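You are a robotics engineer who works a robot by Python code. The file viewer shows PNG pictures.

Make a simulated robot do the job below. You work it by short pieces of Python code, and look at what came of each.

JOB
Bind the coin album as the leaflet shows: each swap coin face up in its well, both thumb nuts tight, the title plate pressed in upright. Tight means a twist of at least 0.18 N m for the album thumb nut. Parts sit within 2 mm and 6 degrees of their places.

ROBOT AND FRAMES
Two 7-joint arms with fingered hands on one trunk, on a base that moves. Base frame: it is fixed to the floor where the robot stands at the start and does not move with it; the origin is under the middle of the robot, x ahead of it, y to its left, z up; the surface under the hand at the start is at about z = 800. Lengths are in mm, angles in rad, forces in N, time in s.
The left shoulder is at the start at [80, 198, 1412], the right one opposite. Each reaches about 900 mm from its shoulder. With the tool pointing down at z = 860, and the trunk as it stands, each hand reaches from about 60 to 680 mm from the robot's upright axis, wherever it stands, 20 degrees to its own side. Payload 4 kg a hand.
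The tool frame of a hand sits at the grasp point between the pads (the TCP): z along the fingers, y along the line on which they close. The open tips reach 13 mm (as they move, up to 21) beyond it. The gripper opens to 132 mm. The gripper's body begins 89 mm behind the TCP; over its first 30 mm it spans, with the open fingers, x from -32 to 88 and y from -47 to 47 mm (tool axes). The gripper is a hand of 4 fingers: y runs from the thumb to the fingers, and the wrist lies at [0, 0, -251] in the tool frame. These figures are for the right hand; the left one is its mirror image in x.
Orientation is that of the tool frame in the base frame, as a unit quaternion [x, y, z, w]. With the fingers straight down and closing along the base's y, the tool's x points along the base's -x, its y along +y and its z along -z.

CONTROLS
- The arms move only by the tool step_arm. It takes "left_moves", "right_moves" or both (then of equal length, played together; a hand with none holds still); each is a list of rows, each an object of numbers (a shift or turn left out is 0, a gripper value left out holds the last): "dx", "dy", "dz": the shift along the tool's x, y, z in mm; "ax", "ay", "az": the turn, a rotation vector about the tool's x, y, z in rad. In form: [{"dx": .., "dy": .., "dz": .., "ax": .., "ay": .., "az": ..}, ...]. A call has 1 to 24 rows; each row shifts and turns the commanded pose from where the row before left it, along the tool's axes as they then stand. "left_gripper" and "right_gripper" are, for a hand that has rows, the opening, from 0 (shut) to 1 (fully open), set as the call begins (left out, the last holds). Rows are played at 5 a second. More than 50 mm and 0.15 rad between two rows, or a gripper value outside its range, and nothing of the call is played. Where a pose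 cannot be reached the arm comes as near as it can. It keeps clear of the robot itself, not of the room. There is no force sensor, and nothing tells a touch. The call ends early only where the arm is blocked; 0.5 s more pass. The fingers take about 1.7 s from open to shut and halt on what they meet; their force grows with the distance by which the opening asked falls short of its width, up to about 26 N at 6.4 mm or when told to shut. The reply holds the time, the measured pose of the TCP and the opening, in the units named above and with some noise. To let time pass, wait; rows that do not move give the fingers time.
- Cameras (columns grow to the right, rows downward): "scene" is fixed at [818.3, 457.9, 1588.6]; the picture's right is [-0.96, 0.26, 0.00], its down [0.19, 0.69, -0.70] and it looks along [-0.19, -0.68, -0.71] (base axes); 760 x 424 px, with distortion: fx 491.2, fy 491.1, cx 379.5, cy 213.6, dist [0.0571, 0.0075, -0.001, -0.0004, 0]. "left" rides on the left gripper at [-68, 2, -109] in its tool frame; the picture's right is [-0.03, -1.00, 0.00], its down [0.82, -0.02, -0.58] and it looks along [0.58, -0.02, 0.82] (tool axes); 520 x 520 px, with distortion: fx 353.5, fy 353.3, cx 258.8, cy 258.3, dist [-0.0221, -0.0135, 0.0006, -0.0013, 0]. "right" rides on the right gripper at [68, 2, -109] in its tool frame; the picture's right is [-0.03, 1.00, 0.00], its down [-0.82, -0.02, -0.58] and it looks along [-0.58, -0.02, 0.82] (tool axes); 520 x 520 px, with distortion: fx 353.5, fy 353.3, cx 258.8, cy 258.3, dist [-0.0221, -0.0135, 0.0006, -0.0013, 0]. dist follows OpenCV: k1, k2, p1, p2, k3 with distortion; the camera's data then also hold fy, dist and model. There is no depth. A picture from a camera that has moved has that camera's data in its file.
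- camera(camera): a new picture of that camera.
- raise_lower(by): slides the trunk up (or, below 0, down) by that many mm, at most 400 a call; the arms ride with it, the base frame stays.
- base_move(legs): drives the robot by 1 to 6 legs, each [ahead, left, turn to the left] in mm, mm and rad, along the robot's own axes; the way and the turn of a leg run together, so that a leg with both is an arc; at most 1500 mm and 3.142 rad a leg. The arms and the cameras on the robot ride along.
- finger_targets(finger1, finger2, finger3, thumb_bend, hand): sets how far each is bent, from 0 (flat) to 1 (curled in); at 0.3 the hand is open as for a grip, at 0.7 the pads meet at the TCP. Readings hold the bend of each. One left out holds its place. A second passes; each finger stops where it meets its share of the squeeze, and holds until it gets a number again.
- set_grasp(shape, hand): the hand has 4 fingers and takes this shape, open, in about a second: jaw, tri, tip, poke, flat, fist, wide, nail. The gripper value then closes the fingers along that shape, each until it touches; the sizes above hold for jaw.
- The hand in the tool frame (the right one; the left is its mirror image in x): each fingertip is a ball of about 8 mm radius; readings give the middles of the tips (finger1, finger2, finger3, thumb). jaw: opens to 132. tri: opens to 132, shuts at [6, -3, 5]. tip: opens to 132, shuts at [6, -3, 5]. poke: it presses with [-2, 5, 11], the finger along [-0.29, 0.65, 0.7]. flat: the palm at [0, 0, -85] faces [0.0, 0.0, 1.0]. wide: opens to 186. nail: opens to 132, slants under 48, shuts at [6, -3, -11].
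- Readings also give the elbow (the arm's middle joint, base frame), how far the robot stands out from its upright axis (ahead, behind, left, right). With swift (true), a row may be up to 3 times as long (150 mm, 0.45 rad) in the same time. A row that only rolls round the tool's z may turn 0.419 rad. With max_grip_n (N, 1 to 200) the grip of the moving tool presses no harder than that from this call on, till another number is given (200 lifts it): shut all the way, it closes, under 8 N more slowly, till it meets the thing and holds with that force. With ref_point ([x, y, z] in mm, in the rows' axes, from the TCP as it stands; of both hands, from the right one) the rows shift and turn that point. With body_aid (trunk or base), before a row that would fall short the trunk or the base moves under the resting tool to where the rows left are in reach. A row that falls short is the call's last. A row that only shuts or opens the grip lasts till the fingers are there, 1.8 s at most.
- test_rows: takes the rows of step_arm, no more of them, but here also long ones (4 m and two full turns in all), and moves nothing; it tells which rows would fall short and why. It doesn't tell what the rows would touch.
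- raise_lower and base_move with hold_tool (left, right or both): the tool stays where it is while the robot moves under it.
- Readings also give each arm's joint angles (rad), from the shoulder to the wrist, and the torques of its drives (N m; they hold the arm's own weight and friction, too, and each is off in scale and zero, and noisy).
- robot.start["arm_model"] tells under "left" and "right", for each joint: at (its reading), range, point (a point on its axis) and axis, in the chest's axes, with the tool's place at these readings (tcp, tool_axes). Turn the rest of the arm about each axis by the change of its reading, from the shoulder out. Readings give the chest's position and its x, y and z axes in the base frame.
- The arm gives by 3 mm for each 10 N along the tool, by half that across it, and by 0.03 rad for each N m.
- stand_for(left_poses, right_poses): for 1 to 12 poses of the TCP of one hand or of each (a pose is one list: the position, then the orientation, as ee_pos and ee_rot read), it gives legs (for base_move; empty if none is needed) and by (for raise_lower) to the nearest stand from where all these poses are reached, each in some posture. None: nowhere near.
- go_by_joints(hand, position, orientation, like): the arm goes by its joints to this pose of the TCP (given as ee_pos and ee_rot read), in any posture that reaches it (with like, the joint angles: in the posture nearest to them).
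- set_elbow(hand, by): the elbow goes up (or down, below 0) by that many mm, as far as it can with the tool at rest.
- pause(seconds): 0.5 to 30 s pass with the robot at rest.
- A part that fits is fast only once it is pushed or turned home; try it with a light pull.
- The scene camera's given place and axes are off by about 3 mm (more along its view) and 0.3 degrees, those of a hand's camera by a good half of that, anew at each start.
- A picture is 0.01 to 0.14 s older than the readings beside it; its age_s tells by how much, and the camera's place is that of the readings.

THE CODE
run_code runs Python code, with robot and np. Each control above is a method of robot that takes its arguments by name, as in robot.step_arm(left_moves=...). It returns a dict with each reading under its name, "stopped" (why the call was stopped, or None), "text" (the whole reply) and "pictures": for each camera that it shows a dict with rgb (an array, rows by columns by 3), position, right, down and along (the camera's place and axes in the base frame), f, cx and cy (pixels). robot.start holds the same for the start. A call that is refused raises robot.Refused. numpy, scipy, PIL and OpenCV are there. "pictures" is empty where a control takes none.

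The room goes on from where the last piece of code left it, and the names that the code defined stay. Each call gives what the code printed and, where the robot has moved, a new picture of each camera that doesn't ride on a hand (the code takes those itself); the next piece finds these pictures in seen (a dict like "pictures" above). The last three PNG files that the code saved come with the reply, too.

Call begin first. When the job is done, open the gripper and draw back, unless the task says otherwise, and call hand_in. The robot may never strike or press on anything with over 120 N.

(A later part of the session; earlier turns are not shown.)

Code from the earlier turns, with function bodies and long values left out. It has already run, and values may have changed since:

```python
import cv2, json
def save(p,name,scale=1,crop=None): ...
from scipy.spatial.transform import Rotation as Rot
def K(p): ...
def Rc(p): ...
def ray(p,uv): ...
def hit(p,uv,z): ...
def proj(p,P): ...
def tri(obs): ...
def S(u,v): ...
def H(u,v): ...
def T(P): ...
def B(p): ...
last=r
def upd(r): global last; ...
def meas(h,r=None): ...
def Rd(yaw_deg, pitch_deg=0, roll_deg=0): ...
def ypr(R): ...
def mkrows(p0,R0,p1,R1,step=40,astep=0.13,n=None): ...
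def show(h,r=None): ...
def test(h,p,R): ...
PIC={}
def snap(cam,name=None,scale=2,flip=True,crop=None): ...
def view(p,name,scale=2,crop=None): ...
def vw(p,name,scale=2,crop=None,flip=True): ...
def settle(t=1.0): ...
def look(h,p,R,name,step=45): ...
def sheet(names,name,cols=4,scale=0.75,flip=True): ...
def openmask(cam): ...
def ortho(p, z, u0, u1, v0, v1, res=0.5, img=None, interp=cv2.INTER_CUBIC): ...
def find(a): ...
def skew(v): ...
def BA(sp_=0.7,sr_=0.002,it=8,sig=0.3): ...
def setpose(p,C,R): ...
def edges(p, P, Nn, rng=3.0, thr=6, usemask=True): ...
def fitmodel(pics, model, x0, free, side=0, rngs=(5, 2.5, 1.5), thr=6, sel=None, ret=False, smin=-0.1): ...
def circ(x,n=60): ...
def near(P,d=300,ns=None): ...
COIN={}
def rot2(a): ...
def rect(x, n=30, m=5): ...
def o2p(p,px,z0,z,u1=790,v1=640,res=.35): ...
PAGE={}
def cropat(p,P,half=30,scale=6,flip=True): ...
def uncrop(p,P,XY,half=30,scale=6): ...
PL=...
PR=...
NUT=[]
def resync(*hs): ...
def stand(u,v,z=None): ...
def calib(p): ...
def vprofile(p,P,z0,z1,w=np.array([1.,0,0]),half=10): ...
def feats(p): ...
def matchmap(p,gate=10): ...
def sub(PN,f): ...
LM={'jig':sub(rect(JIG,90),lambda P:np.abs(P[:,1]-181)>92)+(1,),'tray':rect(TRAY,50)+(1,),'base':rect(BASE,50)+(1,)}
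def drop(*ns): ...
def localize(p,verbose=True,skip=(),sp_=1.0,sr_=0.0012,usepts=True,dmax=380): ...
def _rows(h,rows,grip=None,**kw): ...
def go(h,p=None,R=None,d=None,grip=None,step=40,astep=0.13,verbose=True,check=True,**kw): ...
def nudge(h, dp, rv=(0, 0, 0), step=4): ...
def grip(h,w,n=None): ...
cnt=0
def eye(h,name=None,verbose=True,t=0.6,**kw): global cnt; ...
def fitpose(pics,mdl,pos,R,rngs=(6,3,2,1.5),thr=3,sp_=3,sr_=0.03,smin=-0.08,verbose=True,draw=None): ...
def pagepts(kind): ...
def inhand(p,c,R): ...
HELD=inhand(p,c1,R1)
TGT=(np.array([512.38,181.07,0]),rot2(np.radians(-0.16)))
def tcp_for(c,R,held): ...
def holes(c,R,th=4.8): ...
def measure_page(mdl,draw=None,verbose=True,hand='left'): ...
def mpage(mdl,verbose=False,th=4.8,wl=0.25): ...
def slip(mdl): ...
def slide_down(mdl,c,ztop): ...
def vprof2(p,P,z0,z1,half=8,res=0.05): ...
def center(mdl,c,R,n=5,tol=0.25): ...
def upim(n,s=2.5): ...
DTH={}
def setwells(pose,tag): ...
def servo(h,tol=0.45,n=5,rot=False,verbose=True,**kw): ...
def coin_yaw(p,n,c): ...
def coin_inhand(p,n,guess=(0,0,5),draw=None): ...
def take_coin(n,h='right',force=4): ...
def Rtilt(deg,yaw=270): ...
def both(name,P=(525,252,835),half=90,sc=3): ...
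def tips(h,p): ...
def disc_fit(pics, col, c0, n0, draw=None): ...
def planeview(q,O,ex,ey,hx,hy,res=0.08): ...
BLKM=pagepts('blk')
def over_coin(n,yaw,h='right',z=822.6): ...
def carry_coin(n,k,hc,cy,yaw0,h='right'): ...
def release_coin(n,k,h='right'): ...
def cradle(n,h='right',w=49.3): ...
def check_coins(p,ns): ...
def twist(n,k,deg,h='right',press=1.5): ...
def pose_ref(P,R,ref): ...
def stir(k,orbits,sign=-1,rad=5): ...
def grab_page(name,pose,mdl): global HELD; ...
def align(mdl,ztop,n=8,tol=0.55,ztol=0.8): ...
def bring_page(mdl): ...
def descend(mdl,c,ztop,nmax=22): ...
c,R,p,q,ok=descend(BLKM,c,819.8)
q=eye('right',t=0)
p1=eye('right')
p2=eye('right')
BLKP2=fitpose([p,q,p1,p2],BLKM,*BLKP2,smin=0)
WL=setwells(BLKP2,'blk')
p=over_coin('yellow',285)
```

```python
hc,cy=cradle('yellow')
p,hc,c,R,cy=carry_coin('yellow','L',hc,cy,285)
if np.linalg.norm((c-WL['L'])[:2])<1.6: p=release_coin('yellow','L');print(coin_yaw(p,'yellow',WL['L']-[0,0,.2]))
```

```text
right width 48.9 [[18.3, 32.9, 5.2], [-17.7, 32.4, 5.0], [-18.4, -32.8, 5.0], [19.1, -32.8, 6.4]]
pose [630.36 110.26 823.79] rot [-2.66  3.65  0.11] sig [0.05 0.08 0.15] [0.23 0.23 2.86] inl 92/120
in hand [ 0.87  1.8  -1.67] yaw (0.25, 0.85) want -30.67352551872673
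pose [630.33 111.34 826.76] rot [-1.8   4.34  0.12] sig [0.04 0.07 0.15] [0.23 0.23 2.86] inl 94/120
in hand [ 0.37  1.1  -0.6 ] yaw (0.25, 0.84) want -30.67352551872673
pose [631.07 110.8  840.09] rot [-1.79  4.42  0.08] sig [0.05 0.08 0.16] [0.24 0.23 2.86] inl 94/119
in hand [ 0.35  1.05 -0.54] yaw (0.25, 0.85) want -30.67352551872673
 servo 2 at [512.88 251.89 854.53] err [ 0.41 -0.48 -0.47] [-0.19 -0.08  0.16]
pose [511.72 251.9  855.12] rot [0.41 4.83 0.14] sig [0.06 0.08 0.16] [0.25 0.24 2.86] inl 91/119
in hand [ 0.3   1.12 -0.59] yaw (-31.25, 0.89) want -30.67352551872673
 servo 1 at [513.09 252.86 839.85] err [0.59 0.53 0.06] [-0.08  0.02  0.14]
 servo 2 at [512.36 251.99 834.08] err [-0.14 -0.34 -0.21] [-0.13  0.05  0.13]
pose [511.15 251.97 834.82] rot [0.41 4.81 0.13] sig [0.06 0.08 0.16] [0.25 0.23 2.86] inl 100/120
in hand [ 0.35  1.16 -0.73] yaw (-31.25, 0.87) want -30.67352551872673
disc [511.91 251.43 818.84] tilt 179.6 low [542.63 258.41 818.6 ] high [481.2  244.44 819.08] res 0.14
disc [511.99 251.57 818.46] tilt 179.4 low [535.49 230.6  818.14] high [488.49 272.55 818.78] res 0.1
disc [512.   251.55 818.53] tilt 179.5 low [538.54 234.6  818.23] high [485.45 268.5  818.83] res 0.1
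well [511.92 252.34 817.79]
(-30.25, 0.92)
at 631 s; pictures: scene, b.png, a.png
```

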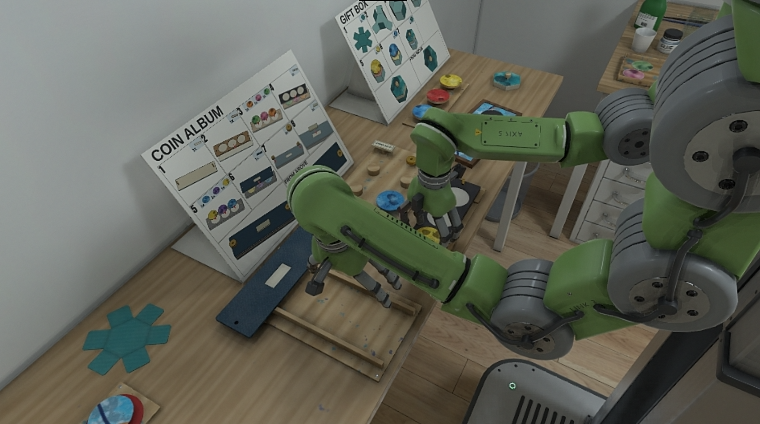

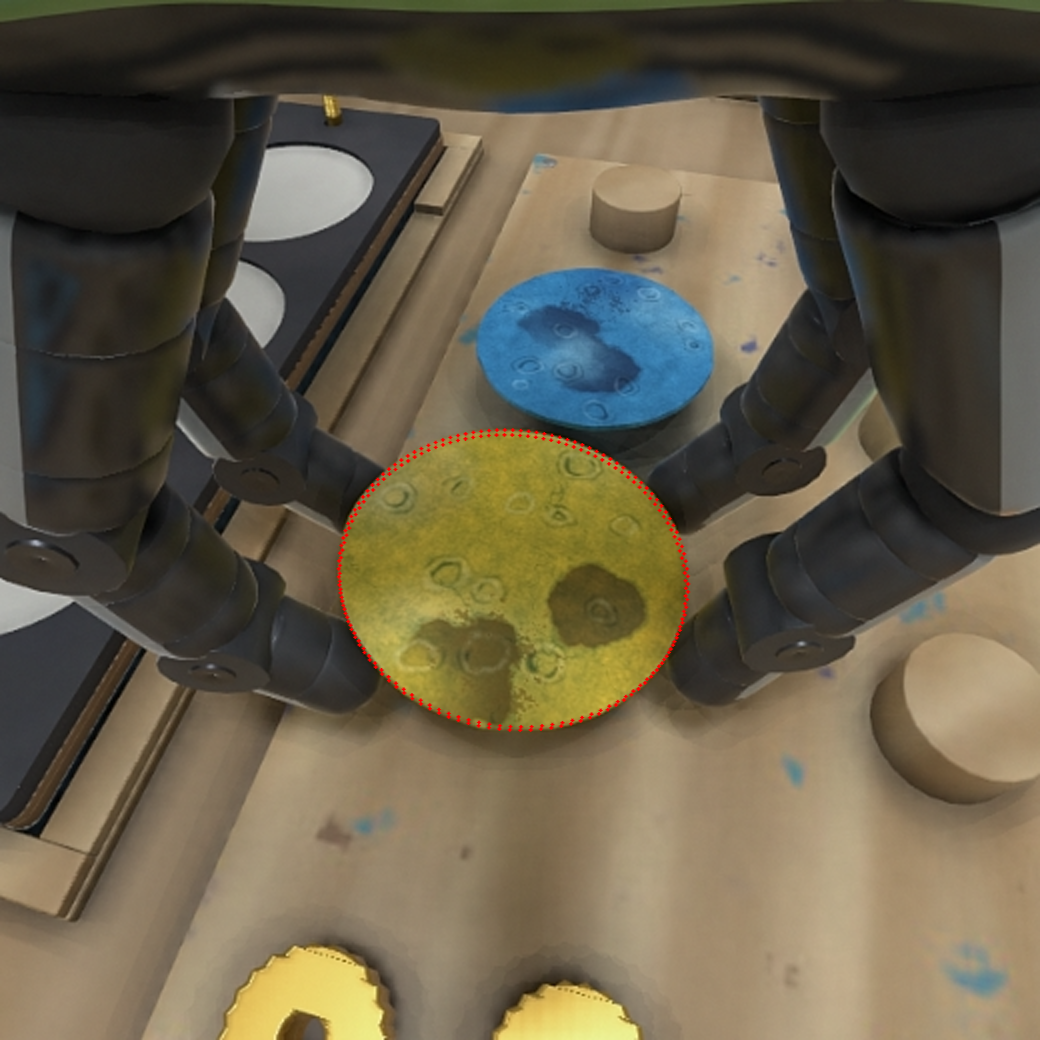

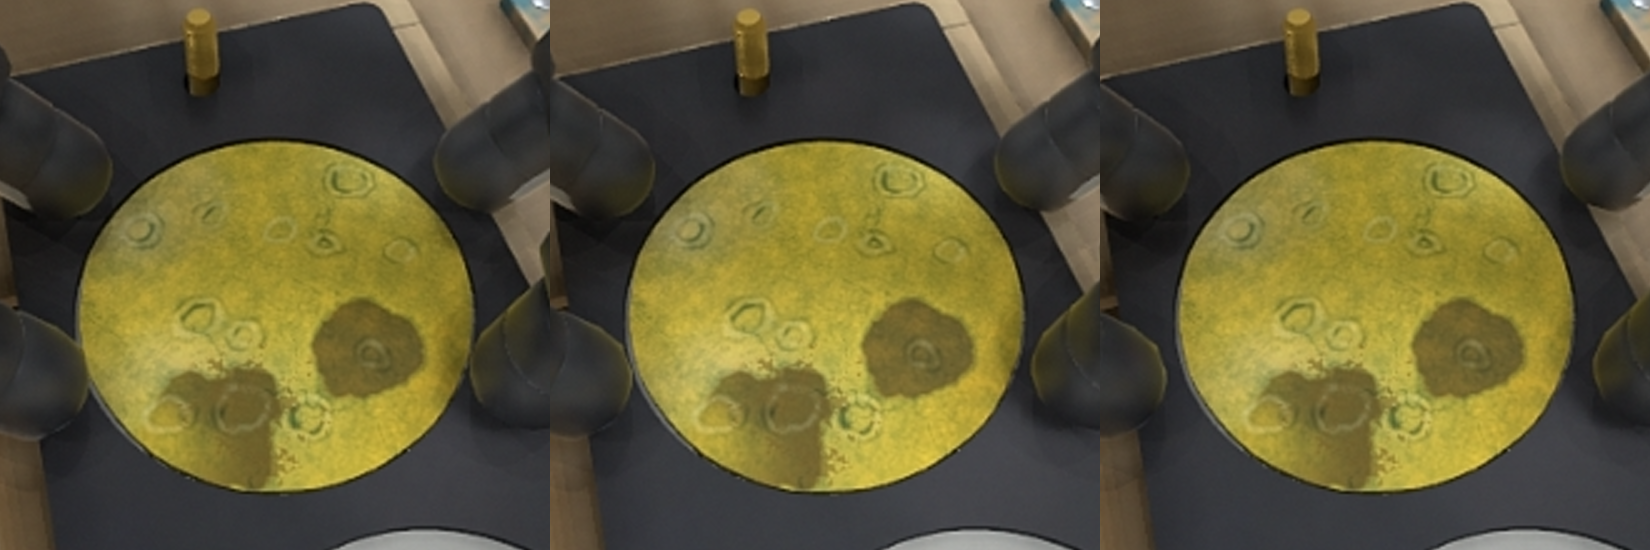

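```python
go('right',d=[0,0,50],step=12,verbose=False)
p=over_coin('purple',270)
hc,cy=cradle('purple')
p,hc,c,R,cy=carry_coin('purple','M',hc,cy,270)
if np.linalg.norm((c-WL['M'])[:2])<1.6: p=release_coin('purple','M');print(coin_yaw(p,'purple',WL['M']-[0,0,.2]))
import os;os.remove('b.png')
```

```text
servo 2 at [722.56 274.99 842.23] err [ 0.02 -0.55  0.23] [-0.24 -0.   -0.36]
 servo 2 at [723.03 275.74 832.19] err [0.49 0.2  0.19] [-0.2  -0.04 -0.32]
 servo 2 at [722.43 275.31 822.42] err [-0.11 -0.23 -0.18] [-0.24  0.04 -0.31]
60.4 [[18.1, 38.5, 5.3], [-18.1, 39.2, 5.5], [-17.9, -39.3, 5.1], [19.1, -37.8, 6.2]]
right width 48.5 [[17.4, 32.0, 5.8], [-17.7, 33.4, 6.3], [-18.4, -32.0, 4.5], [18.9, -32.9, 6.3]]
pose [720.84 275.78 823.48] rot [-0.74  2.94 -0.01] sig [0.05 0.08 0.15] [0.23 0.21 2.86] inl 101/120
in hand [-0.65  1.55 -0.9 ] yaw (-0.5, 0.85) want -97.1159223400008
pose [720.86 275.62 826.98] rot [-0.47  3.57 -0.01] sig [0.05 0.08 0.15] [0.23 0.22 2.86] inl 99/120
in hand [-0.58  1.47 -0.46] yaw (-0.75, 0.85) want -97.1159223400008
pose [720.77 276.64 838.59] rot [-0.38  3.82  0.01] sig [0.05 0.08 0.15] [0.23 0.22 2.86] inl 98/120
in hand [-0.63  1.43 -0.36] yaw (-1.0, 0.87) want -97.1159223400008
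 servo 1 at [510.94 179.65 854.51] err [-0.34 -0.02 -0.49] [-0.03 -0.24  0.31]
pose [511.48 181.06 855.05] rot [ 3.11  1.12 -0.  ] sig [0.07 0.04 0.13] [0.19 0.2  2.86] inl 97/115
in hand [-0.4   1.46 -0.54] yaw (-96.25, 0.91) want -97.1159223400008
 servo 0 at [511.57 179.82 839.64] err [ 0.18  0.18 -0.15] [-0.09 -0.27  0.31]
 servo 1 at [511.36 179.39 834.06] err [-0.03 -0.24 -0.23] [-0.07 -0.31  0.33]
pose [512.63 180.51 832.74] rot [ 2.39 -0.63  0.  ] sig [0.14 0.08 0.3 ] [0.47 0.43 2.86] inl 23/56
in hand [-1.14  1.24  1.33] yaw (-89.25, 0.44) want -97.1159223400008
disc [511.2  179.4  824.29] tilt 12.2 low [504.54 149.34 817.66] high [517.86 209.47 830.92] res 0.09
disc [511.76 180.33 817.14] tilt 0.7 low [482.05 190.79 816.73] high [541.47 169.87 817.54] res 0.08
disc [511.76 180.32 817.01] tilt 1.2 low [484.62 196.3  816.33] high [538.9  164.34 817.69] res 0.1
well [511.67 180.34 817.79]
(-96.0, 0.9)
at 672 s; pictures: scene, a.png
```

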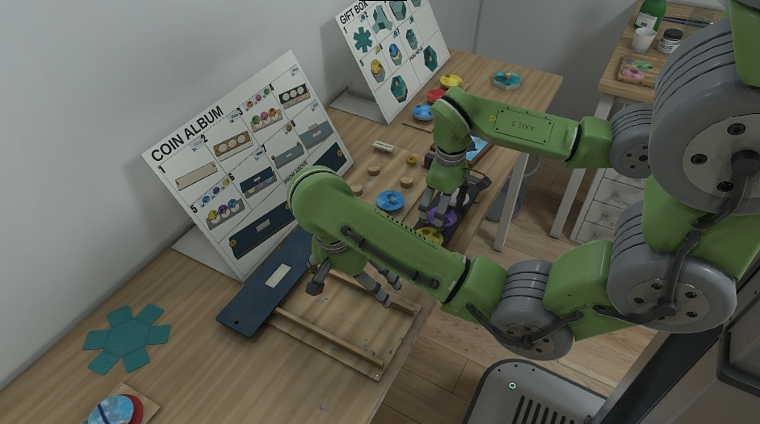

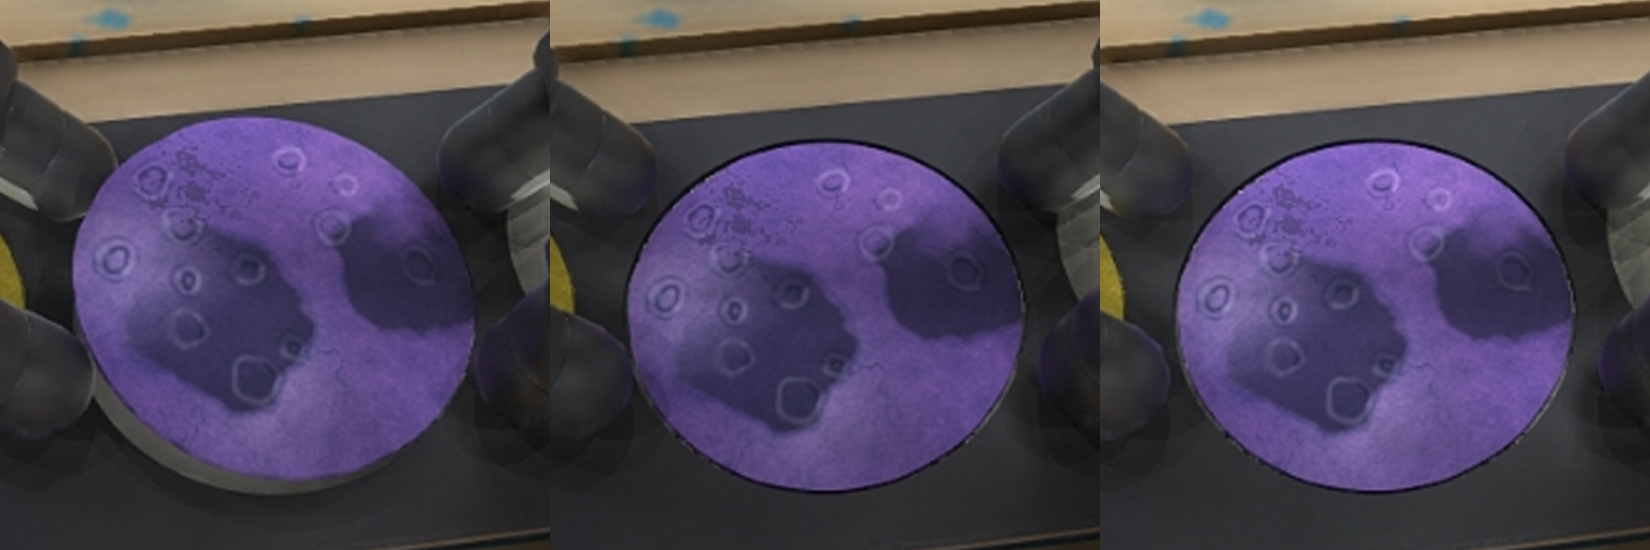

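```python
go('right',d=[0,0,50],step=12,verbose=False)
p=over_coin('blue',262,z=822.2)
hc,cy=cradle('blue',w=48.0)
p,hc,c,R,cy=carry_coin('blue','R',hc,cy,262)
if np.linalg.norm((c-WL['R'])[:2])<1.8: p=release_coin('blue','R');print(coin_yaw(p,'blue',WL['R']-[0,0,.2]))
os.remove('b.png')
```

```text
servo 2 at [632.38 193.37 841.48] err [ 0.1  -0.32 -0.52] [-0.21 -0.1   0.03]
 servo 1 at [632.37 193.3  831.41] err [ 0.09 -0.39 -0.59] [-0.12 -0.11  0.01]
 servo 5 at [632.59 193.34 822.47] err [ 0.31 -0.36  0.27] [-0.06 -0.08  0.04]
60.3 [[18.0, 38.1, 4.5], [-18.1, 38.1, 4.9], [-18.0, -37.5, 5.1], [18.8, -37.9, 5.6]]
right width 47.5 [[18.0, 32.6, 4.8], [-18.5, 31.8, 4.7], [-18.0, -32.0, 5.1], [18.6, -32.5, 4.8]]
pose [630.01 192.79 824.21] rot [-0.83  5.87 -0.05] sig [0.05 0.07 0.12] [0.26 0.2  2.86] inl 98/120
in hand [ 0.78  2.47 -1.88] yaw (1.5, 0.88) want -163.41874535543937
pose [630.12 193.08 827.41] rot [-1.04  6.08 -0.02] sig [0.04 0.07 0.12] [0.26 0.19 2.86] inl 97/120
in hand [ 0.91  2.03 -1.34] yaw (1.25, 0.88) want -163.41874535543937
pose [629.88 193.02 839.36] rot [-0.82  6.06 -0.02] sig [0.04 0.07 0.12] [0.26 0.19 2.86] inl 99/120
in hand [ 0.92  2.03 -1.24] yaw (1.25, 0.89) want -163.41874535543937
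 servo 0 at [510.64 106.96 855.02] err [ 0.17 -0.79  0.02] [ 0.1  -0.07  0.32]
pose [512.56 108.34 856.32] rot [ 1.7  -5.78 -0.  ] sig [0.05 0.07 0.13] [0.24 0.2  2.86] inl 106/120
in hand [ 1.11  2.09 -1.3 ] yaw (-163.25, 0.88) want -163.41874535543937
 servo 1 at [511.02 107.87 839.25] err [ 0.56  0.22 -0.55] [ 0.11 -0.17  0.3 ]
 servo 4 at [510.42 107.68 834.41] err [-0.04  0.03  0.12] [ 0.09 -0.07  0.29]
pose [512.25 108.97 835.79] rot [ 2.01 -6.06 -0.01] sig [0.05 0.07 0.13] [0.26 0.2  2.86] inl 99/120
in hand [ 1.03  1.98 -1.37] yaw (-163.25, 0.85) want -163.41874535543937
disc [510.08 109.29 825.8 ] tilt 167.1 low [481.47  98.15 818.75] high [538.7  120.42 832.84] res 0.15
disc [511.32 108.65 818.13] tilt 178.7 low [513.73 140.05 817.43] high [508.91  77.25 818.83] res 0.13
disc [511.31 108.64 818.04] tilt 178.8 low [508.18 139.98 817.37] high [514.45  77.3  818.7 ] res 0.09
well [511.42 108.34 817.79]
(-161.5, 0.9)
at 718 s; pictures: scene, a.png
```

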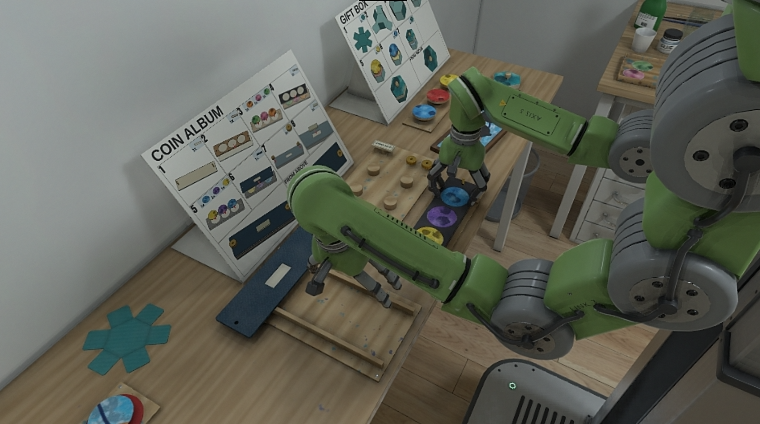

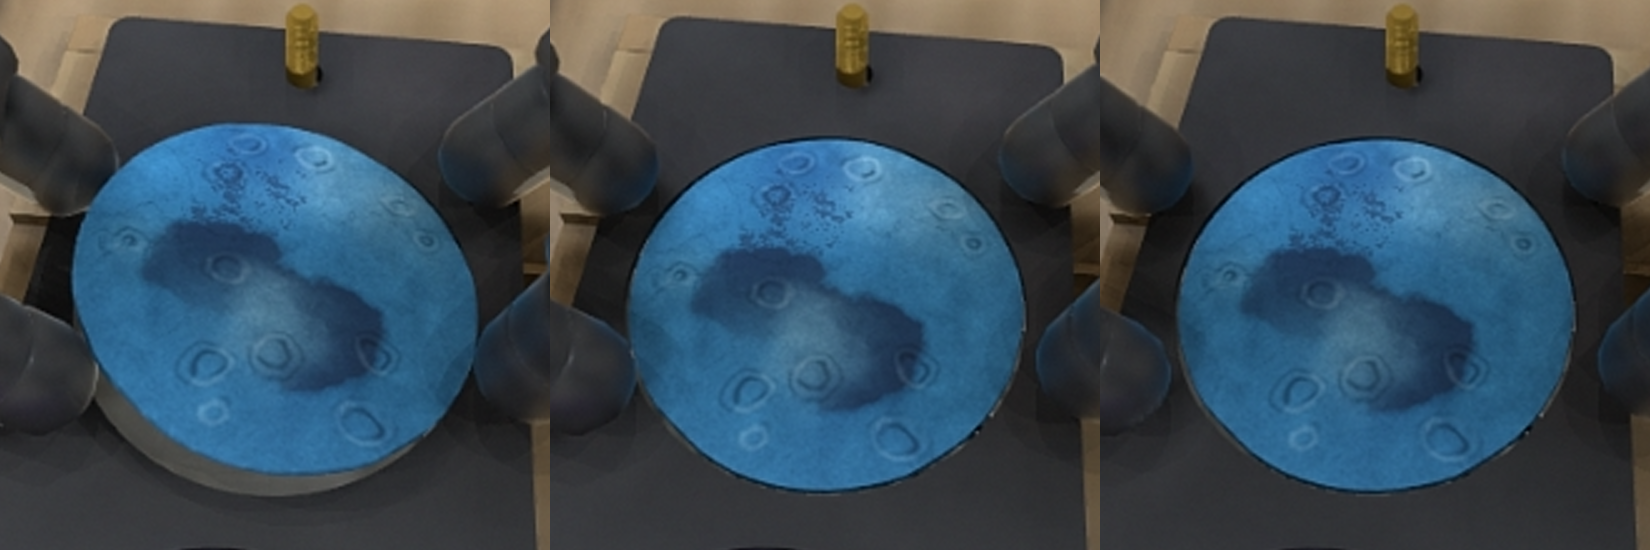

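```python
go('right',d=[0,0,60],step=12,verbose=False)
go('right',[520,181,920],Rd(180,15),grip=1,verbose=False);p1=eye('right',t=1.2)
for n,k in zip(('yellow','purple','blue'),'LMR'): print(n,coin_yaw(p1,n,WL[k]+[0,0,-0.2]),DTH[n])
go('right',[520,5,900],Rd(270,-10),verbose=False)
stand(100,262,1375)
go('right',[520,5,880],Rd(270,-10),verbose=False)
q=eye('right')
save(np.vstack([ortho(p1,817.8,455,570,30,330,0.25),cv2.resize(cropat(q,[512,150,812],130,4)[120:950],(1200,958))]),'b.png',0.8)
go('left',[715,486,880],Rd(-90),verbose=False);pc=eye('left');vw(pc,'a.png',1.5)
cp=near([724,486,825],330)+[pc]
x,info=fitmodel(cp,rect,PAGE['cov'],range(6),side=1,rngs=(3,2,1.5),thr=4,smin=0);print(x,info)
rec,info=fitmodel(cp,lambda x:rect(x,20,2),np.r_[x[:3],x[3],28.4,11.3],[0,1,4],side=-1,rngs=(3,2,1.5),smin=0);print('rim',rec,info)
fl,info=fitmodel(cp,lambda x:rect(x,20,2),np.r_[x[:2],823.5,x[3],28.4,11.3],[2,4,5],side=1,rngs=(3,2,1.5),smin=0);print('floor',fl,info)
```

```text
loc right shift [ 0.31 -0.31  0.06] [-0.03  0.02 -0.01] sig [0.15 0.25 0.12] edges 158/194 pts 18/18 vtcp [518.73 181.12 919.44] [-179.77   14.96    0.14]
yellow (-30.25, 0.96) -30.67352551872673
purple (-95.75, 0.95) -97.1159223400008
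blue (-161.5, 0.91) -163.41874535543937
None
stand [102.05 264.14   0.  ] 1376.7
left pos [559.75 426.05 898.6 ] ypr [-90.24  15.26  -0.2 ] err [0. 0. 0.] [0. 0. 0.] w 130.1 stopped None
right pos [514.52 -31.09 898.9 ] ypr [-89.89  -9.84   0.32] err [0. 0. 0.] [0. 0. 0.] w 132.2 stopped None
loc right shift [ 0.47 -0.09 -0.32] [-0.04  0.04  0.06] sig [0.23 0.23 0.23] edges 92/94 pts 10/10 vtcp [520.36   4.55 880.91] [-89.93 -10.35  -0.2 ]
loc left shift [0.58 1.44 0.03] [-0.02  0.03 -0.07] sig [0.21 0.19 0.27] edges 41/79 pts 10/14 vtcp [715.56 487.1  879.82] [-90.12  -0.04   0.29]
[723.59 485.63 825.6   -0.24 132.25  40.11] (196, 0.18)
rim [723.05 485.6  825.6   -0.24  28.46  11.3 ] (152, 0.12)
floor [723.59 485.63 823.41  -0.24  28.62  11.45] (234, 0.12)
at 734 s; pictures: scene, b.png, a.png
```

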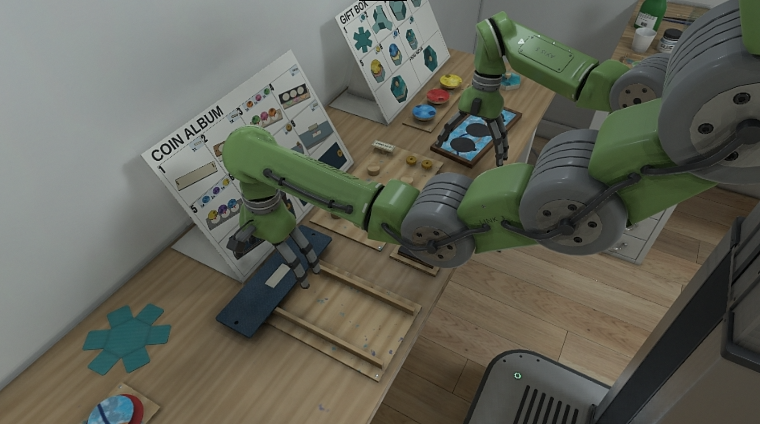

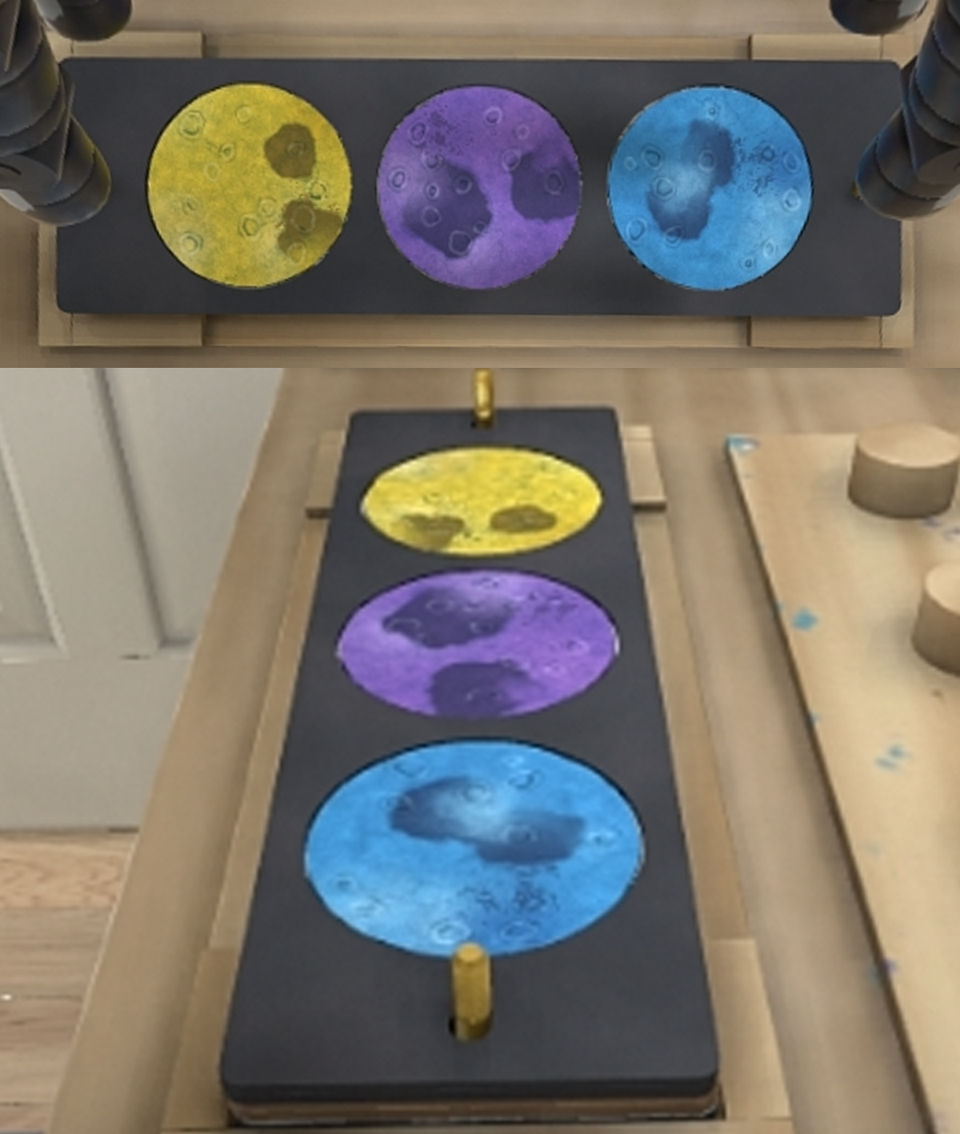

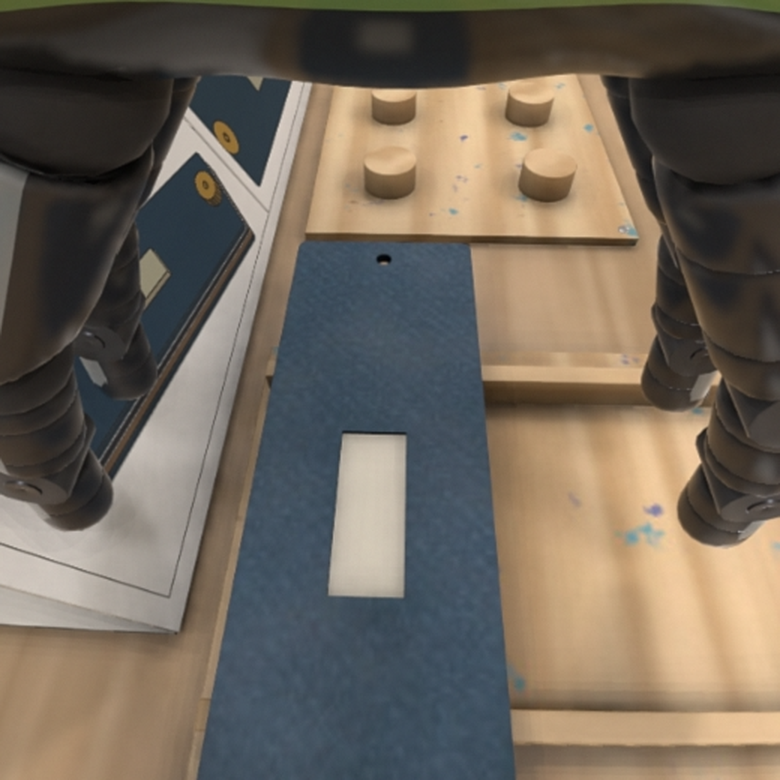

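```python
REC=(28.5,11.4,2.2);COVM=pagepts('cov')
for n in('leaf0','leaf1','leaf2'): calib(PIC[n])
def F(x,y,s=2.5): return (519-((x+.5)/s-.5),519-((y+.5)/s-.5))
a=tri([(PIC['leaf0'],F(730,897)),(PIC['leaf1'],F(1046,938)),(PIC['leaf2'],F(443,922)),(pc,F(226,137,1.5))])
b=tri([(PIC['leaf0'],F(419,282)),(PIC['leaf1'],F(711,240))])
c_=tri([(PIC['leaf0'],F(146,990)),(PIC['leaf1'],F(376,1047)),(pc,F(180,629,1.5))])
print(a,b,c_)
COVP=fitpose(cp,COVM,x[:3],rot2(np.radians(x[3])),smin=0)
LM['cov']=rect(np.r_[COVP[0],np.degrees(Rot.from_matrix(COVP[1]).as_rotvec()[2]),132.2,40.1],40)+(1,)
grip('left',87);p=eye('left');q=eye('right',t=0)
print(test('left',[722.5,485.6,828.8],Rd(-90)).split('\n')[0])
```

```text
(array([806.02, 293.03, 843.51]), [np.float64(0.3596361841991295), np.float64(1.0063944313357331), np.float64(0.709506824498312), np.float64(0.6628270603127113)]) (array([ 920.46,  410.68, 1037.49]), [np.float64(0.1602486986907658), np.float64(0.18227397329072853)]) (array([784.97, 520.57, 802.89]), [np.float64(0.735116536035795), np.float64(1.185058543657355), np.float64(0.6599007884260527)])
pose [723.37 485.63 825.6 ] rot [-0.19 -1.25 -0.23] sig [0.03 0.03 0.05] [0.04 0.12 0.03] inl 678/859
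left width 84.4 [[-17.6, 50.5, 6.8], [18.8, 51.0, 4.4], [17.5, -51.1, 6.5], [-17.6, -51.1, 5.2]]
loc left shift [0.41 1.79 0.13] [-0.06  0.04 -0.01] sig [0.17 0.21 0.16] edges 100/100 pts 12/12 vtcp [714.89 487.16 879.96] [-90.06  -0.01   0.3 ]
loc right shift [ 0.44 -0.19 -0.36] [-0.04  0.04  0.06] sig [0.23 0.22 0.22] edges 91/92 pts 11/12 vtcp [520.6    4.8  881.02] [-89.92 -10.35  -0.2 ]
every row is in reach
at 737 s; pictures: scene
```

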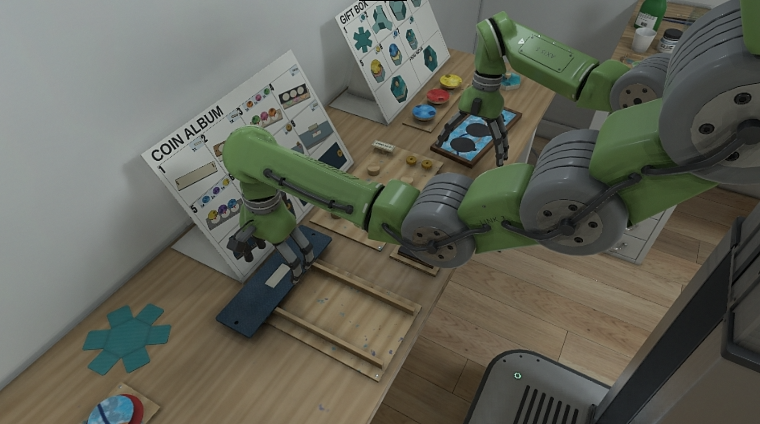

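```python
go('left',[723.4,485.6,848],Rd(-90.24),grip=89.5/131.6,step=10,verbose=False);p=servo('left',tol=0.6)
print(last['left_gripper_width'])
xo,info=fitmodel([p,pc],rect,np.r_[x[:4],132.25,40.1],[0,1,3,5],side=1,rngs=(3,2,1.5),thr=3,smin=0);print(xo,info)
fl,info=fitmodel([p,pc],lambda x:rect(x,20,2),np.r_[xo[:2],823.4,xo[3],28.5,11.4],[0,5],side=1,rngs=(3,2,1.5),smin=0);print('floor',fl,info)
REC=(28.5,fl[5],2.2);COVM=pagepts('cov')
COVP=fitpose([p,pc],COVM,xo[:3],rot2(np.radians(xo[3])),smin=0)
go('left',[COVP[0][0],485.6,828.8],step=4,verbose=False);p=servo('left',tol=0.5)
vw(p,'b.png',1.5)
grip('left',0,12);drop('cov')
go('left',d=[-2,0,10],step=3,verbose=False)
p=eye('left');c1,R1=fitpose([p],COVM,COVP[0]+[-2,0,10],COVP[1],rngs=(10,6,3,2,1.5),draw='a.png',smin=0)
HELD=inhand(p,c1,R1);print(HELD[0])
```

```text
servo 0 at [722.82 486.12 848.14] err [-0.58  0.52  0.14] [-0.02 -0.33  0.19]
89.3
[723.42 485.24 825.6   -0.22 132.25  40.11] (116, 0.13)
floor [723.45 485.24 823.4   -0.22  28.5   11.45] (104, 0.25)
pose [723.48 485.58 825.77] rot [-0.07  0.25 -0.22] sig [0.03 0.05 0.08] [0.04 0.18 0.02] inl 367/398
 servo 2 at [723.02 485.66 828.76] err [-0.46  0.06 -0.04] [-0.04 -0.25  0.19]
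left width 74.8 [[-17.4, 44.7, 5.0], [18.4, 45.5, 5.6], [18.0, -46.1, 5.0], [-17.5, -46.3, 5.2]]
loc left shift [ 0.55 -0.    0.19] [-0.   -0.01  0.01] sig [0.48 1.   0.96] edges 9/9 pts 0/0 vtcp [720.24 485.01 839.06] [-90.05   0.04   0.27]
pose [720.98 484.89 836.1 ] rot [-0.38  0.15 -0.36] sig [0.03 0.06 0.06] [0.04 0.15 0.02] inl 178/192
[ 0.11 -0.73  2.97]
at 747 s; pictures: scene, b.png, a.png
```

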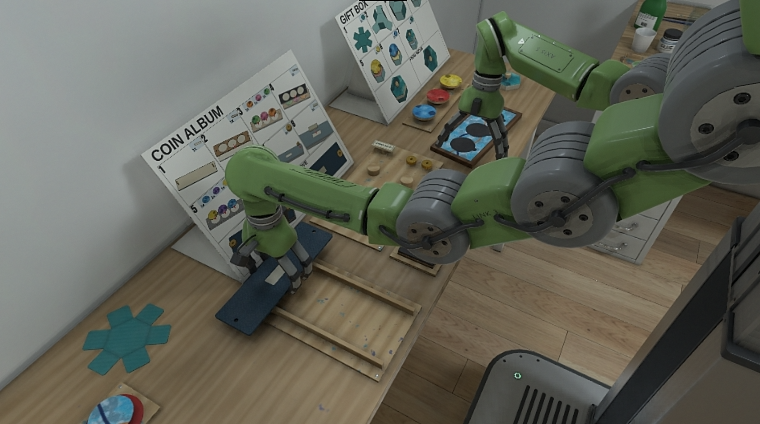

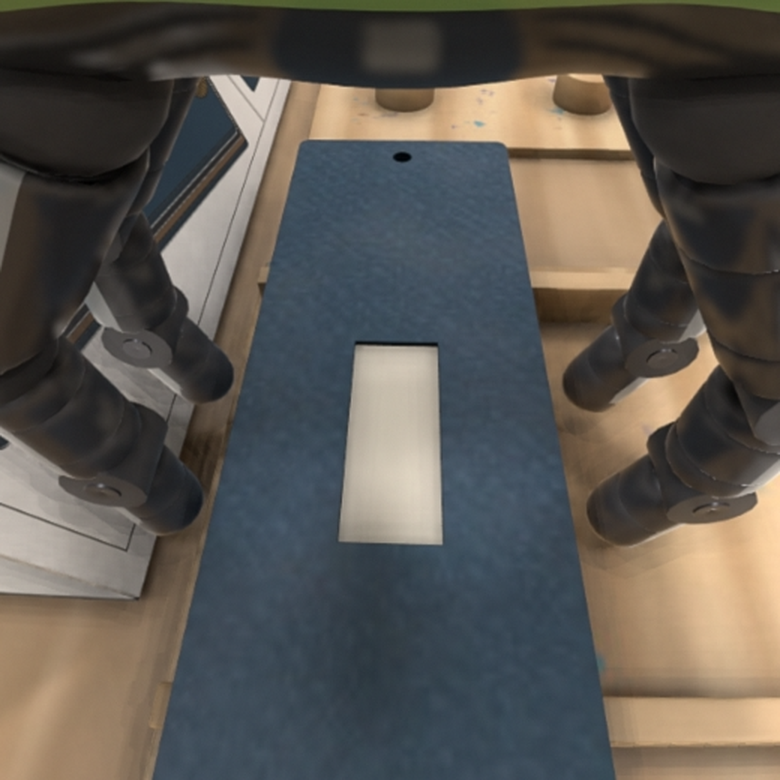

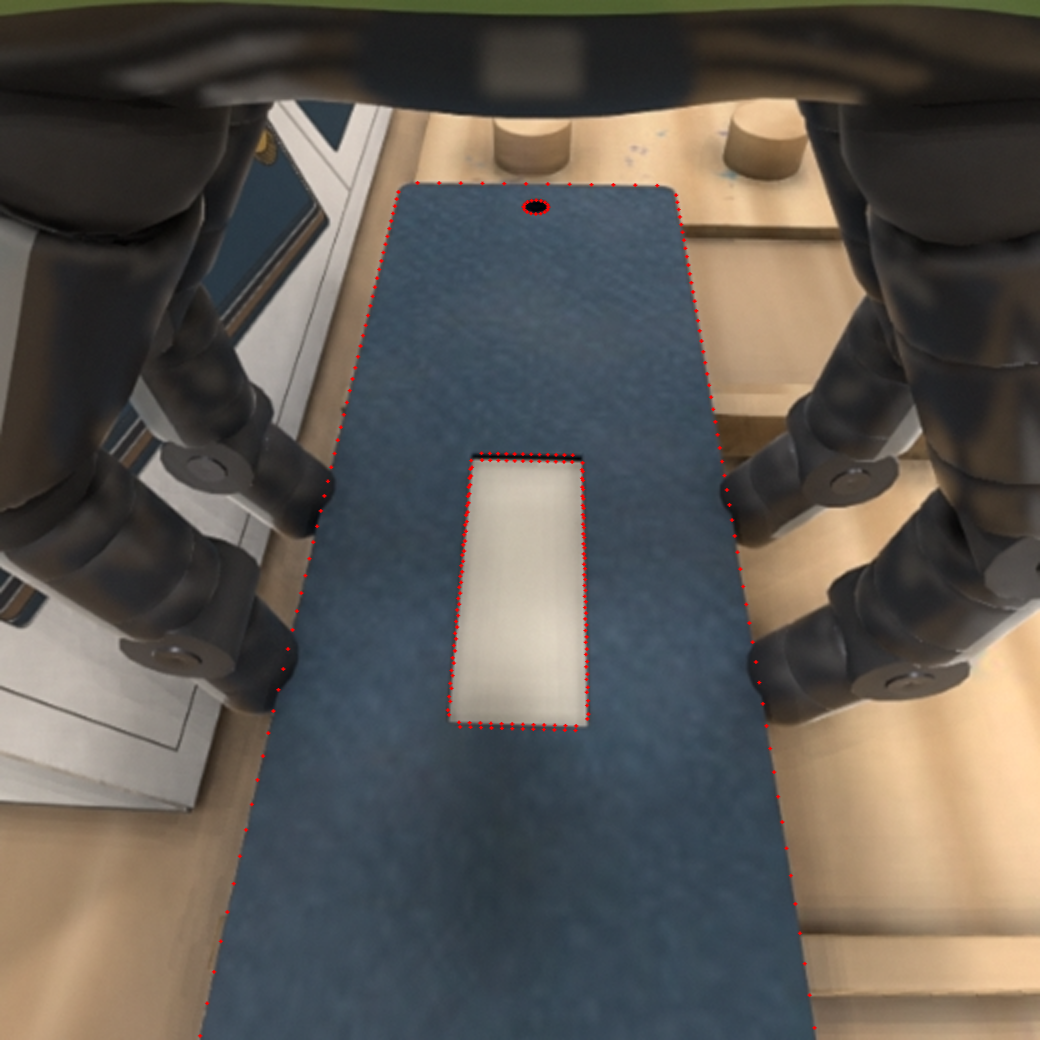

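```python
rec_=[PIC[k] for k in PIC if k[0]=='E' and int(k[1:])>cnt-45 and 'vtcp' in PIC[k]]
PED={}
for n in COIN:
    try:
        xp,info=fitmodel([pp for pp in rec_ if np.linalg.norm(pp['position']-COIN[n][:3])<330],lambda x:circ(x,30),np.r_[COIN[n][:2],820.9,13.5],[0,1,3],side=1,rngs=(5,3,1.5),thr=2.5,smin=0.1);print(n,xp,info);PED[n]=xp
    except Exception as ex: print(n,ex)
rp=np.median([v[3] for v in PED.values()])
for n in PED:
    if abs(PED[n][3]-rp)<0.5: LM['ped'+n]=circ(PED[n],30)+(1,)
for i,xn in enumerate(NUT): LM['nut%d'%i]=circ(xn,30)+(1,)
LM.pop('pg',None)
go('left',d=[-60,0,20],step=10,verbose=False)
go('left',d=[0,0,-20],step=10,verbose=False) if False else None
def bring_page(mdl):
    go('left',*tcp_for(TGT[0]+[0,0,862],TGT[1],HELD),step=20,verbose=False)
    go('left',*tcp_for(TGT[0]+[0,0,848],TGT[1],HELD),step=6,verbose=False)
    c,R,p,q=align(mdl,848,n=1)
    go('left',d=[0,0,-6.5],step=3,verbose=False)
    return align(mdl,841.5)
c,R,p,q=bring_page(COVM)
localize(p);localize(q)
vw(q,'a.png',1.5)
```

```text
yellow [631.8  111.98 820.9   14.65] (153, 0.25)
orange [722.64 109.41 820.9   12.89] (75, 0.69)
green [721.77 193.64 820.9   14.88] (179, 0.45)
blue [634.28 195.93 820.9   12.59] (239, 0.59)
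purple [721.26 276.16 820.9   13.59] (236, 0.44)
pink [632.36 275.72 820.9   14.53] (297, 0.24)
  page [512.85 182.88 848.66] [-0.1  -0.   -0.25] l-r [ 0.11 -1.37 -0.69] L [0.65 1.89 9.64] R [ 0.29  1.73 10.19] slip [ 0.07 -0.04  0.05] [-0.05 -0.11  0.02]
  page [511.86 181.51 847.83] [-0.07 -0.1  -0.23] l-r [-0.21 -1.11 -0.15] L [-0.37  0.52  8.86] R [-0.66  0.36  9.3 ] slip [ 0.07 -0.04  0.04] [-0.05 -0.12  0.02]
  page [513.06 181.66 841.71] [-0.07 -0.04 -0.26] l-r [ 0.   -1.17  0.14] L [0.89 0.67 2.76] R [0.47 0.51 3.17] slip [ 0.07 -0.04  0.04] [-0.04 -0.13  0.02]
  page [512.42 180.84 840.94] [-0.07 -0.03 -0.28] l-r [ 0.3  -1.38 -0.38] L [ 0.28 -0.16  1.97] R [-0.22 -0.32  2.42] slip [ 0.07 -0.05  0.04] [-0.05 -0.1   0.02]
loc left shift [ 0.83  0.13 -0.73] [-0.01 -0.03  0.03] sig [0.26 0.29 0.24] edges 25/44 pts 7/9 vtcp [511.85 179.97 843.66] [-89.98  -0.24   0.38]
loc right shift [ 0.24 -0.59  0.11] [-0.04  0.03  0.04] sig [0.24 0.21 0.25] edges 28/44 pts 11/13 vtcp [520.51   4.19 880.66] [-89.95 -10.4   -0.2 ]
at 758 s; pictures: scene, a.png
```

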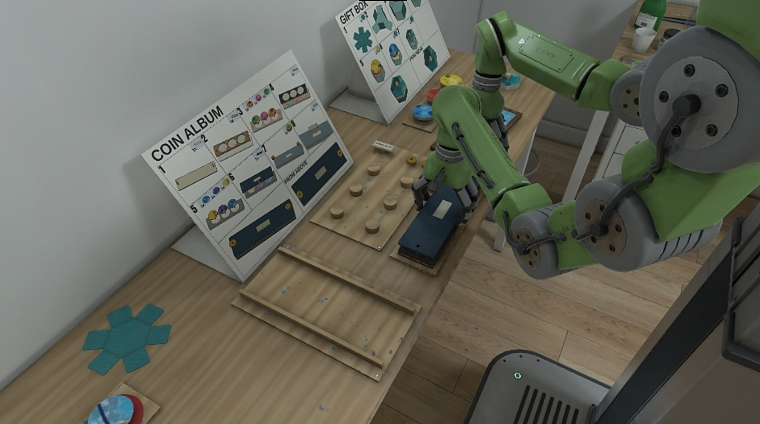

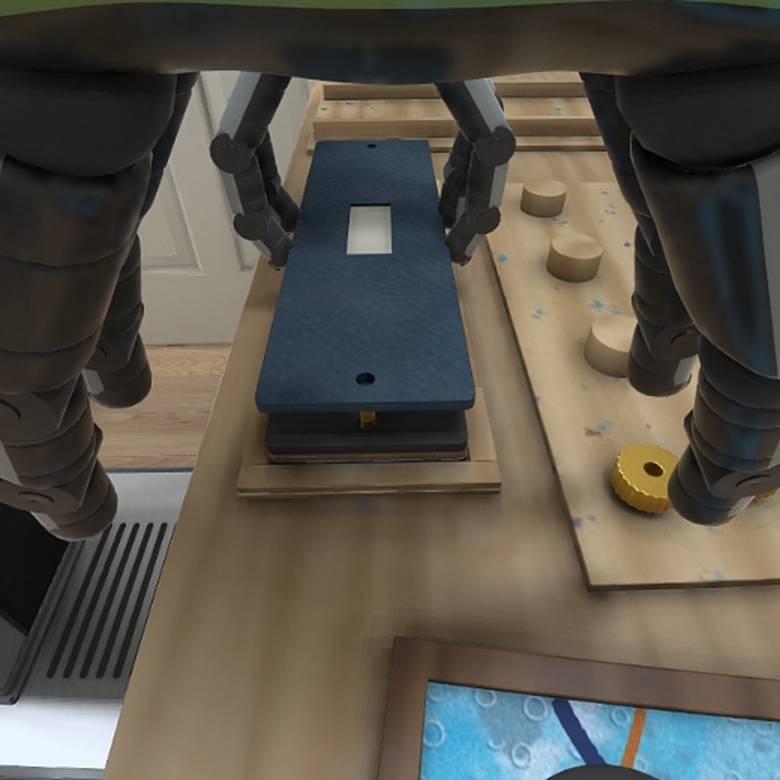

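```python
for k in [k for k in LM if k.startswith('ped')]: LM.pop(k)
c,R,p,q=mpage(COVM)
c,R,p,q,ok=descend(COVM,c,823.8)
vw(q,'a.png',1.5)
```

```text
page [512.41 180.86 840.87] [-0.07 -0.   -0.27] l-r [ 0.29 -1.59 -0.37] L [ 0.26 -0.13  1.9 ] R [-0.2  -0.29  2.34] slip [ 0.06 -0.05  0.02] [-0.04 -0.11  0.02]
  page [511.73 180.21 839.6 ] [-0.07 -0.07 -0.23] l-r [ 0.28 -2.2  -0.69] L [-0.5  -0.78  0.64] R [-0.8  -0.94  1.06] slip [ 0.07 -0.04  0.03] [-0.05 -0.14  0.01]
  page [512.11 180.69 838.31] [-0.05 -0.01 -0.21] l-r [-0.58 -1.36  0.28] L [-0.17 -0.3  -0.61] R [-0.37 -0.46 -0.27] slip [ 0.06 -0.05  0.03] [-0.04 -0.1   0.02]
  page [512.67 182.49 836.64] [-0.09  0.01 -0.23] l-r [-1.09 -0.06  1.8 ] L [ 0.42  1.49 -2.36] R [ 0.15  1.33 -1.86] slip [ 0.06 -0.05  0.01] [-0.03 -0.06  0.02]
  page [512.25 180.51 835.4 ] [-0.01 -0.03 -0.19] l-r [-0.72 -1.8   3.59] L [-0.07 -0.48 -3.44] R [-0.19 -0.64 -3.27] slip [ 0.03 -0.06  0.01] [ 0.01 -0.08  0.02]
  page [512.84 181.69 832.82] [-0.02 -0.07 -0.26] l-r [0.77 0.6  1.86] L [ 0.68  0.7  -6.04] R [ 0.25  0.54 -5.81] slip [ 0.03 -0.06 -0.01] [-0.01 -0.12  0.01]
  page [511.32 180.99 829.15] [-0.07 -0.01 -0.26] l-r [-3.18 -1.61  0.63] L [-0.86 -0.   -9.8 ] R [-1.27 -0.16 -9.39] slip [ 0.04 -0.07 -0.  ] [-0.02 -0.08  0.02]
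  page [512.68 180.98 825.58] [-0.07  0.05 -0.18] l-r [-0.34 -1.9  -0.01] L [  0.34  -0.02 -13.38] R [  0.24  -0.18 -12.96] slip [ 0.04 -0.05  0.01] [-0.02 -0.11  0.02]
  page [512.99 181.06 824.37] [-0.08  0.15 -0.2 ] l-r [-0.11 -2.04 -0.09] L [  0.68   0.06 -14.61] R [  0.5   -0.1  -14.14] slip [0.04 0.03 0.03] [ 0.01 -0.05  0.02]
at 771 s; pictures: scene, a.png
```

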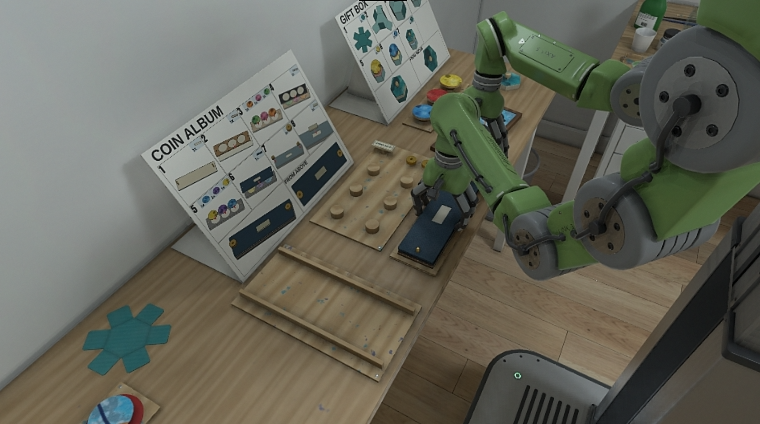

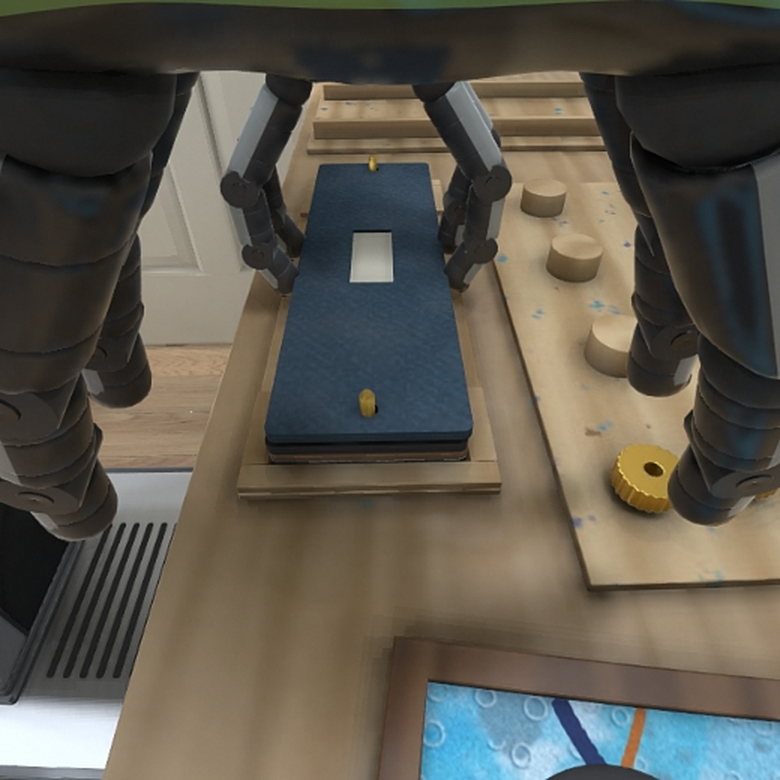

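```python
go('left',d=[-0.4,0,-1.2],verbose=False)
grip('left',95)
go('left',d=[0,0,60],step=10,verbose=False)
p=eye('left');q=eye('right',t=0)
COVP2=fitpose([q],COVM,TGT[0]+[0,0,822.8],TGT[1],smin=0);holes(*COVP2)
go('left',[550,440,920],Rd(-90,15),grip=1,verbose=False)
go('right',[520,181,920],Rd(180,15),verbose=False);p1=eye('right')
go('right',[540,70,900],Rd(180,10),verbose=False);p2=eye('right')
for pp in(p,p1,p2): fitpose([pp],COVM,*COVP2,smin=0)
COVP2=fitpose([q,p1,p2],COVM,*COVP2,smin=0);holes(*COVP2)
save(ortho(p1,822.8,455,570,30,330,0.25),'b.png');vw(p2,'a.png')
```

```text
left width 93.8 [[-18.0, 54.4, 4.7], [18.2, 55.6, 5.7], [18.1, -55.6, 5.3], [-18.7, -55.7, 5.0]]
loc left shift [ 0.5  -0.23 -0.54] [ 0.04  0.   -0.03] sig [0.29 0.31 0.29] edges 54/71 pts 15/17 vtcp [512.6  179.66 886.75] [-89.96  -0.2    0.31]
loc right shift [ 0.28 -0.43 -0.08] [-0.04  0.01  0.05] sig [0.23 0.19 0.22] edges 38/45 pts 12/14 vtcp [520.53   4.33 880.49] [-89.93 -10.4   -0.18]
pose [512.73 181.09 822.32] rot [ 0.1  -0.12 -0.21] sig [0.06 0.27 0.14] [0.05 0.33 0.03] inl 231/238
   hole-post L [  0.45   0.11 -16.3 ]  R [  0.26  -0.05 -16.56]
loc right shift [ 0.3  -0.78 -0.09] [-0.04  0.03 -0.04] sig [0.17 0.25 0.15] edges 96/118 pts 23/23 vtcp [521.32 181.07 920.81] [179.88  14.81  -0.  ]
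loc right shift [ 0.51 -0.17 -0.15] [-0.    0.04 -0.03] sig [0.18 0.23 0.17] edges 98/115 pts 41/44 vtcp [540.03  67.91 903.13] [179.78  10.21   0.05]
pose [512.81 179.75 822.19] rot [-0.1  -0.05 -0.21] sig [0.04 0.07 0.12] [0.07 0.28 0.03] inl 194/198
pose [512.72 180.14 822.39] rot [-0.01  0.13 -0.16] sig [0.03 0.07 0.12] [0.08 0.23 0.02] inl 223/241
pose [512.74 180.41 822.67] rot [ 0.05  0.28 -0.19] sig [0.04 0.07 0.16] [0.14 0.4  0.03] inl 162/166
pose [512.72 180.35 822.57] rot [ 0.03  0.11 -0.17] sig [0.02 0.05 0.06] [0.04 0.17 0.02] inl 603/647
   hole-post L [  0.35  -0.63 -16.19]  R [  0.31  -0.79 -16.17]
at 785 s; pictures: scene, b.png, a.png
```

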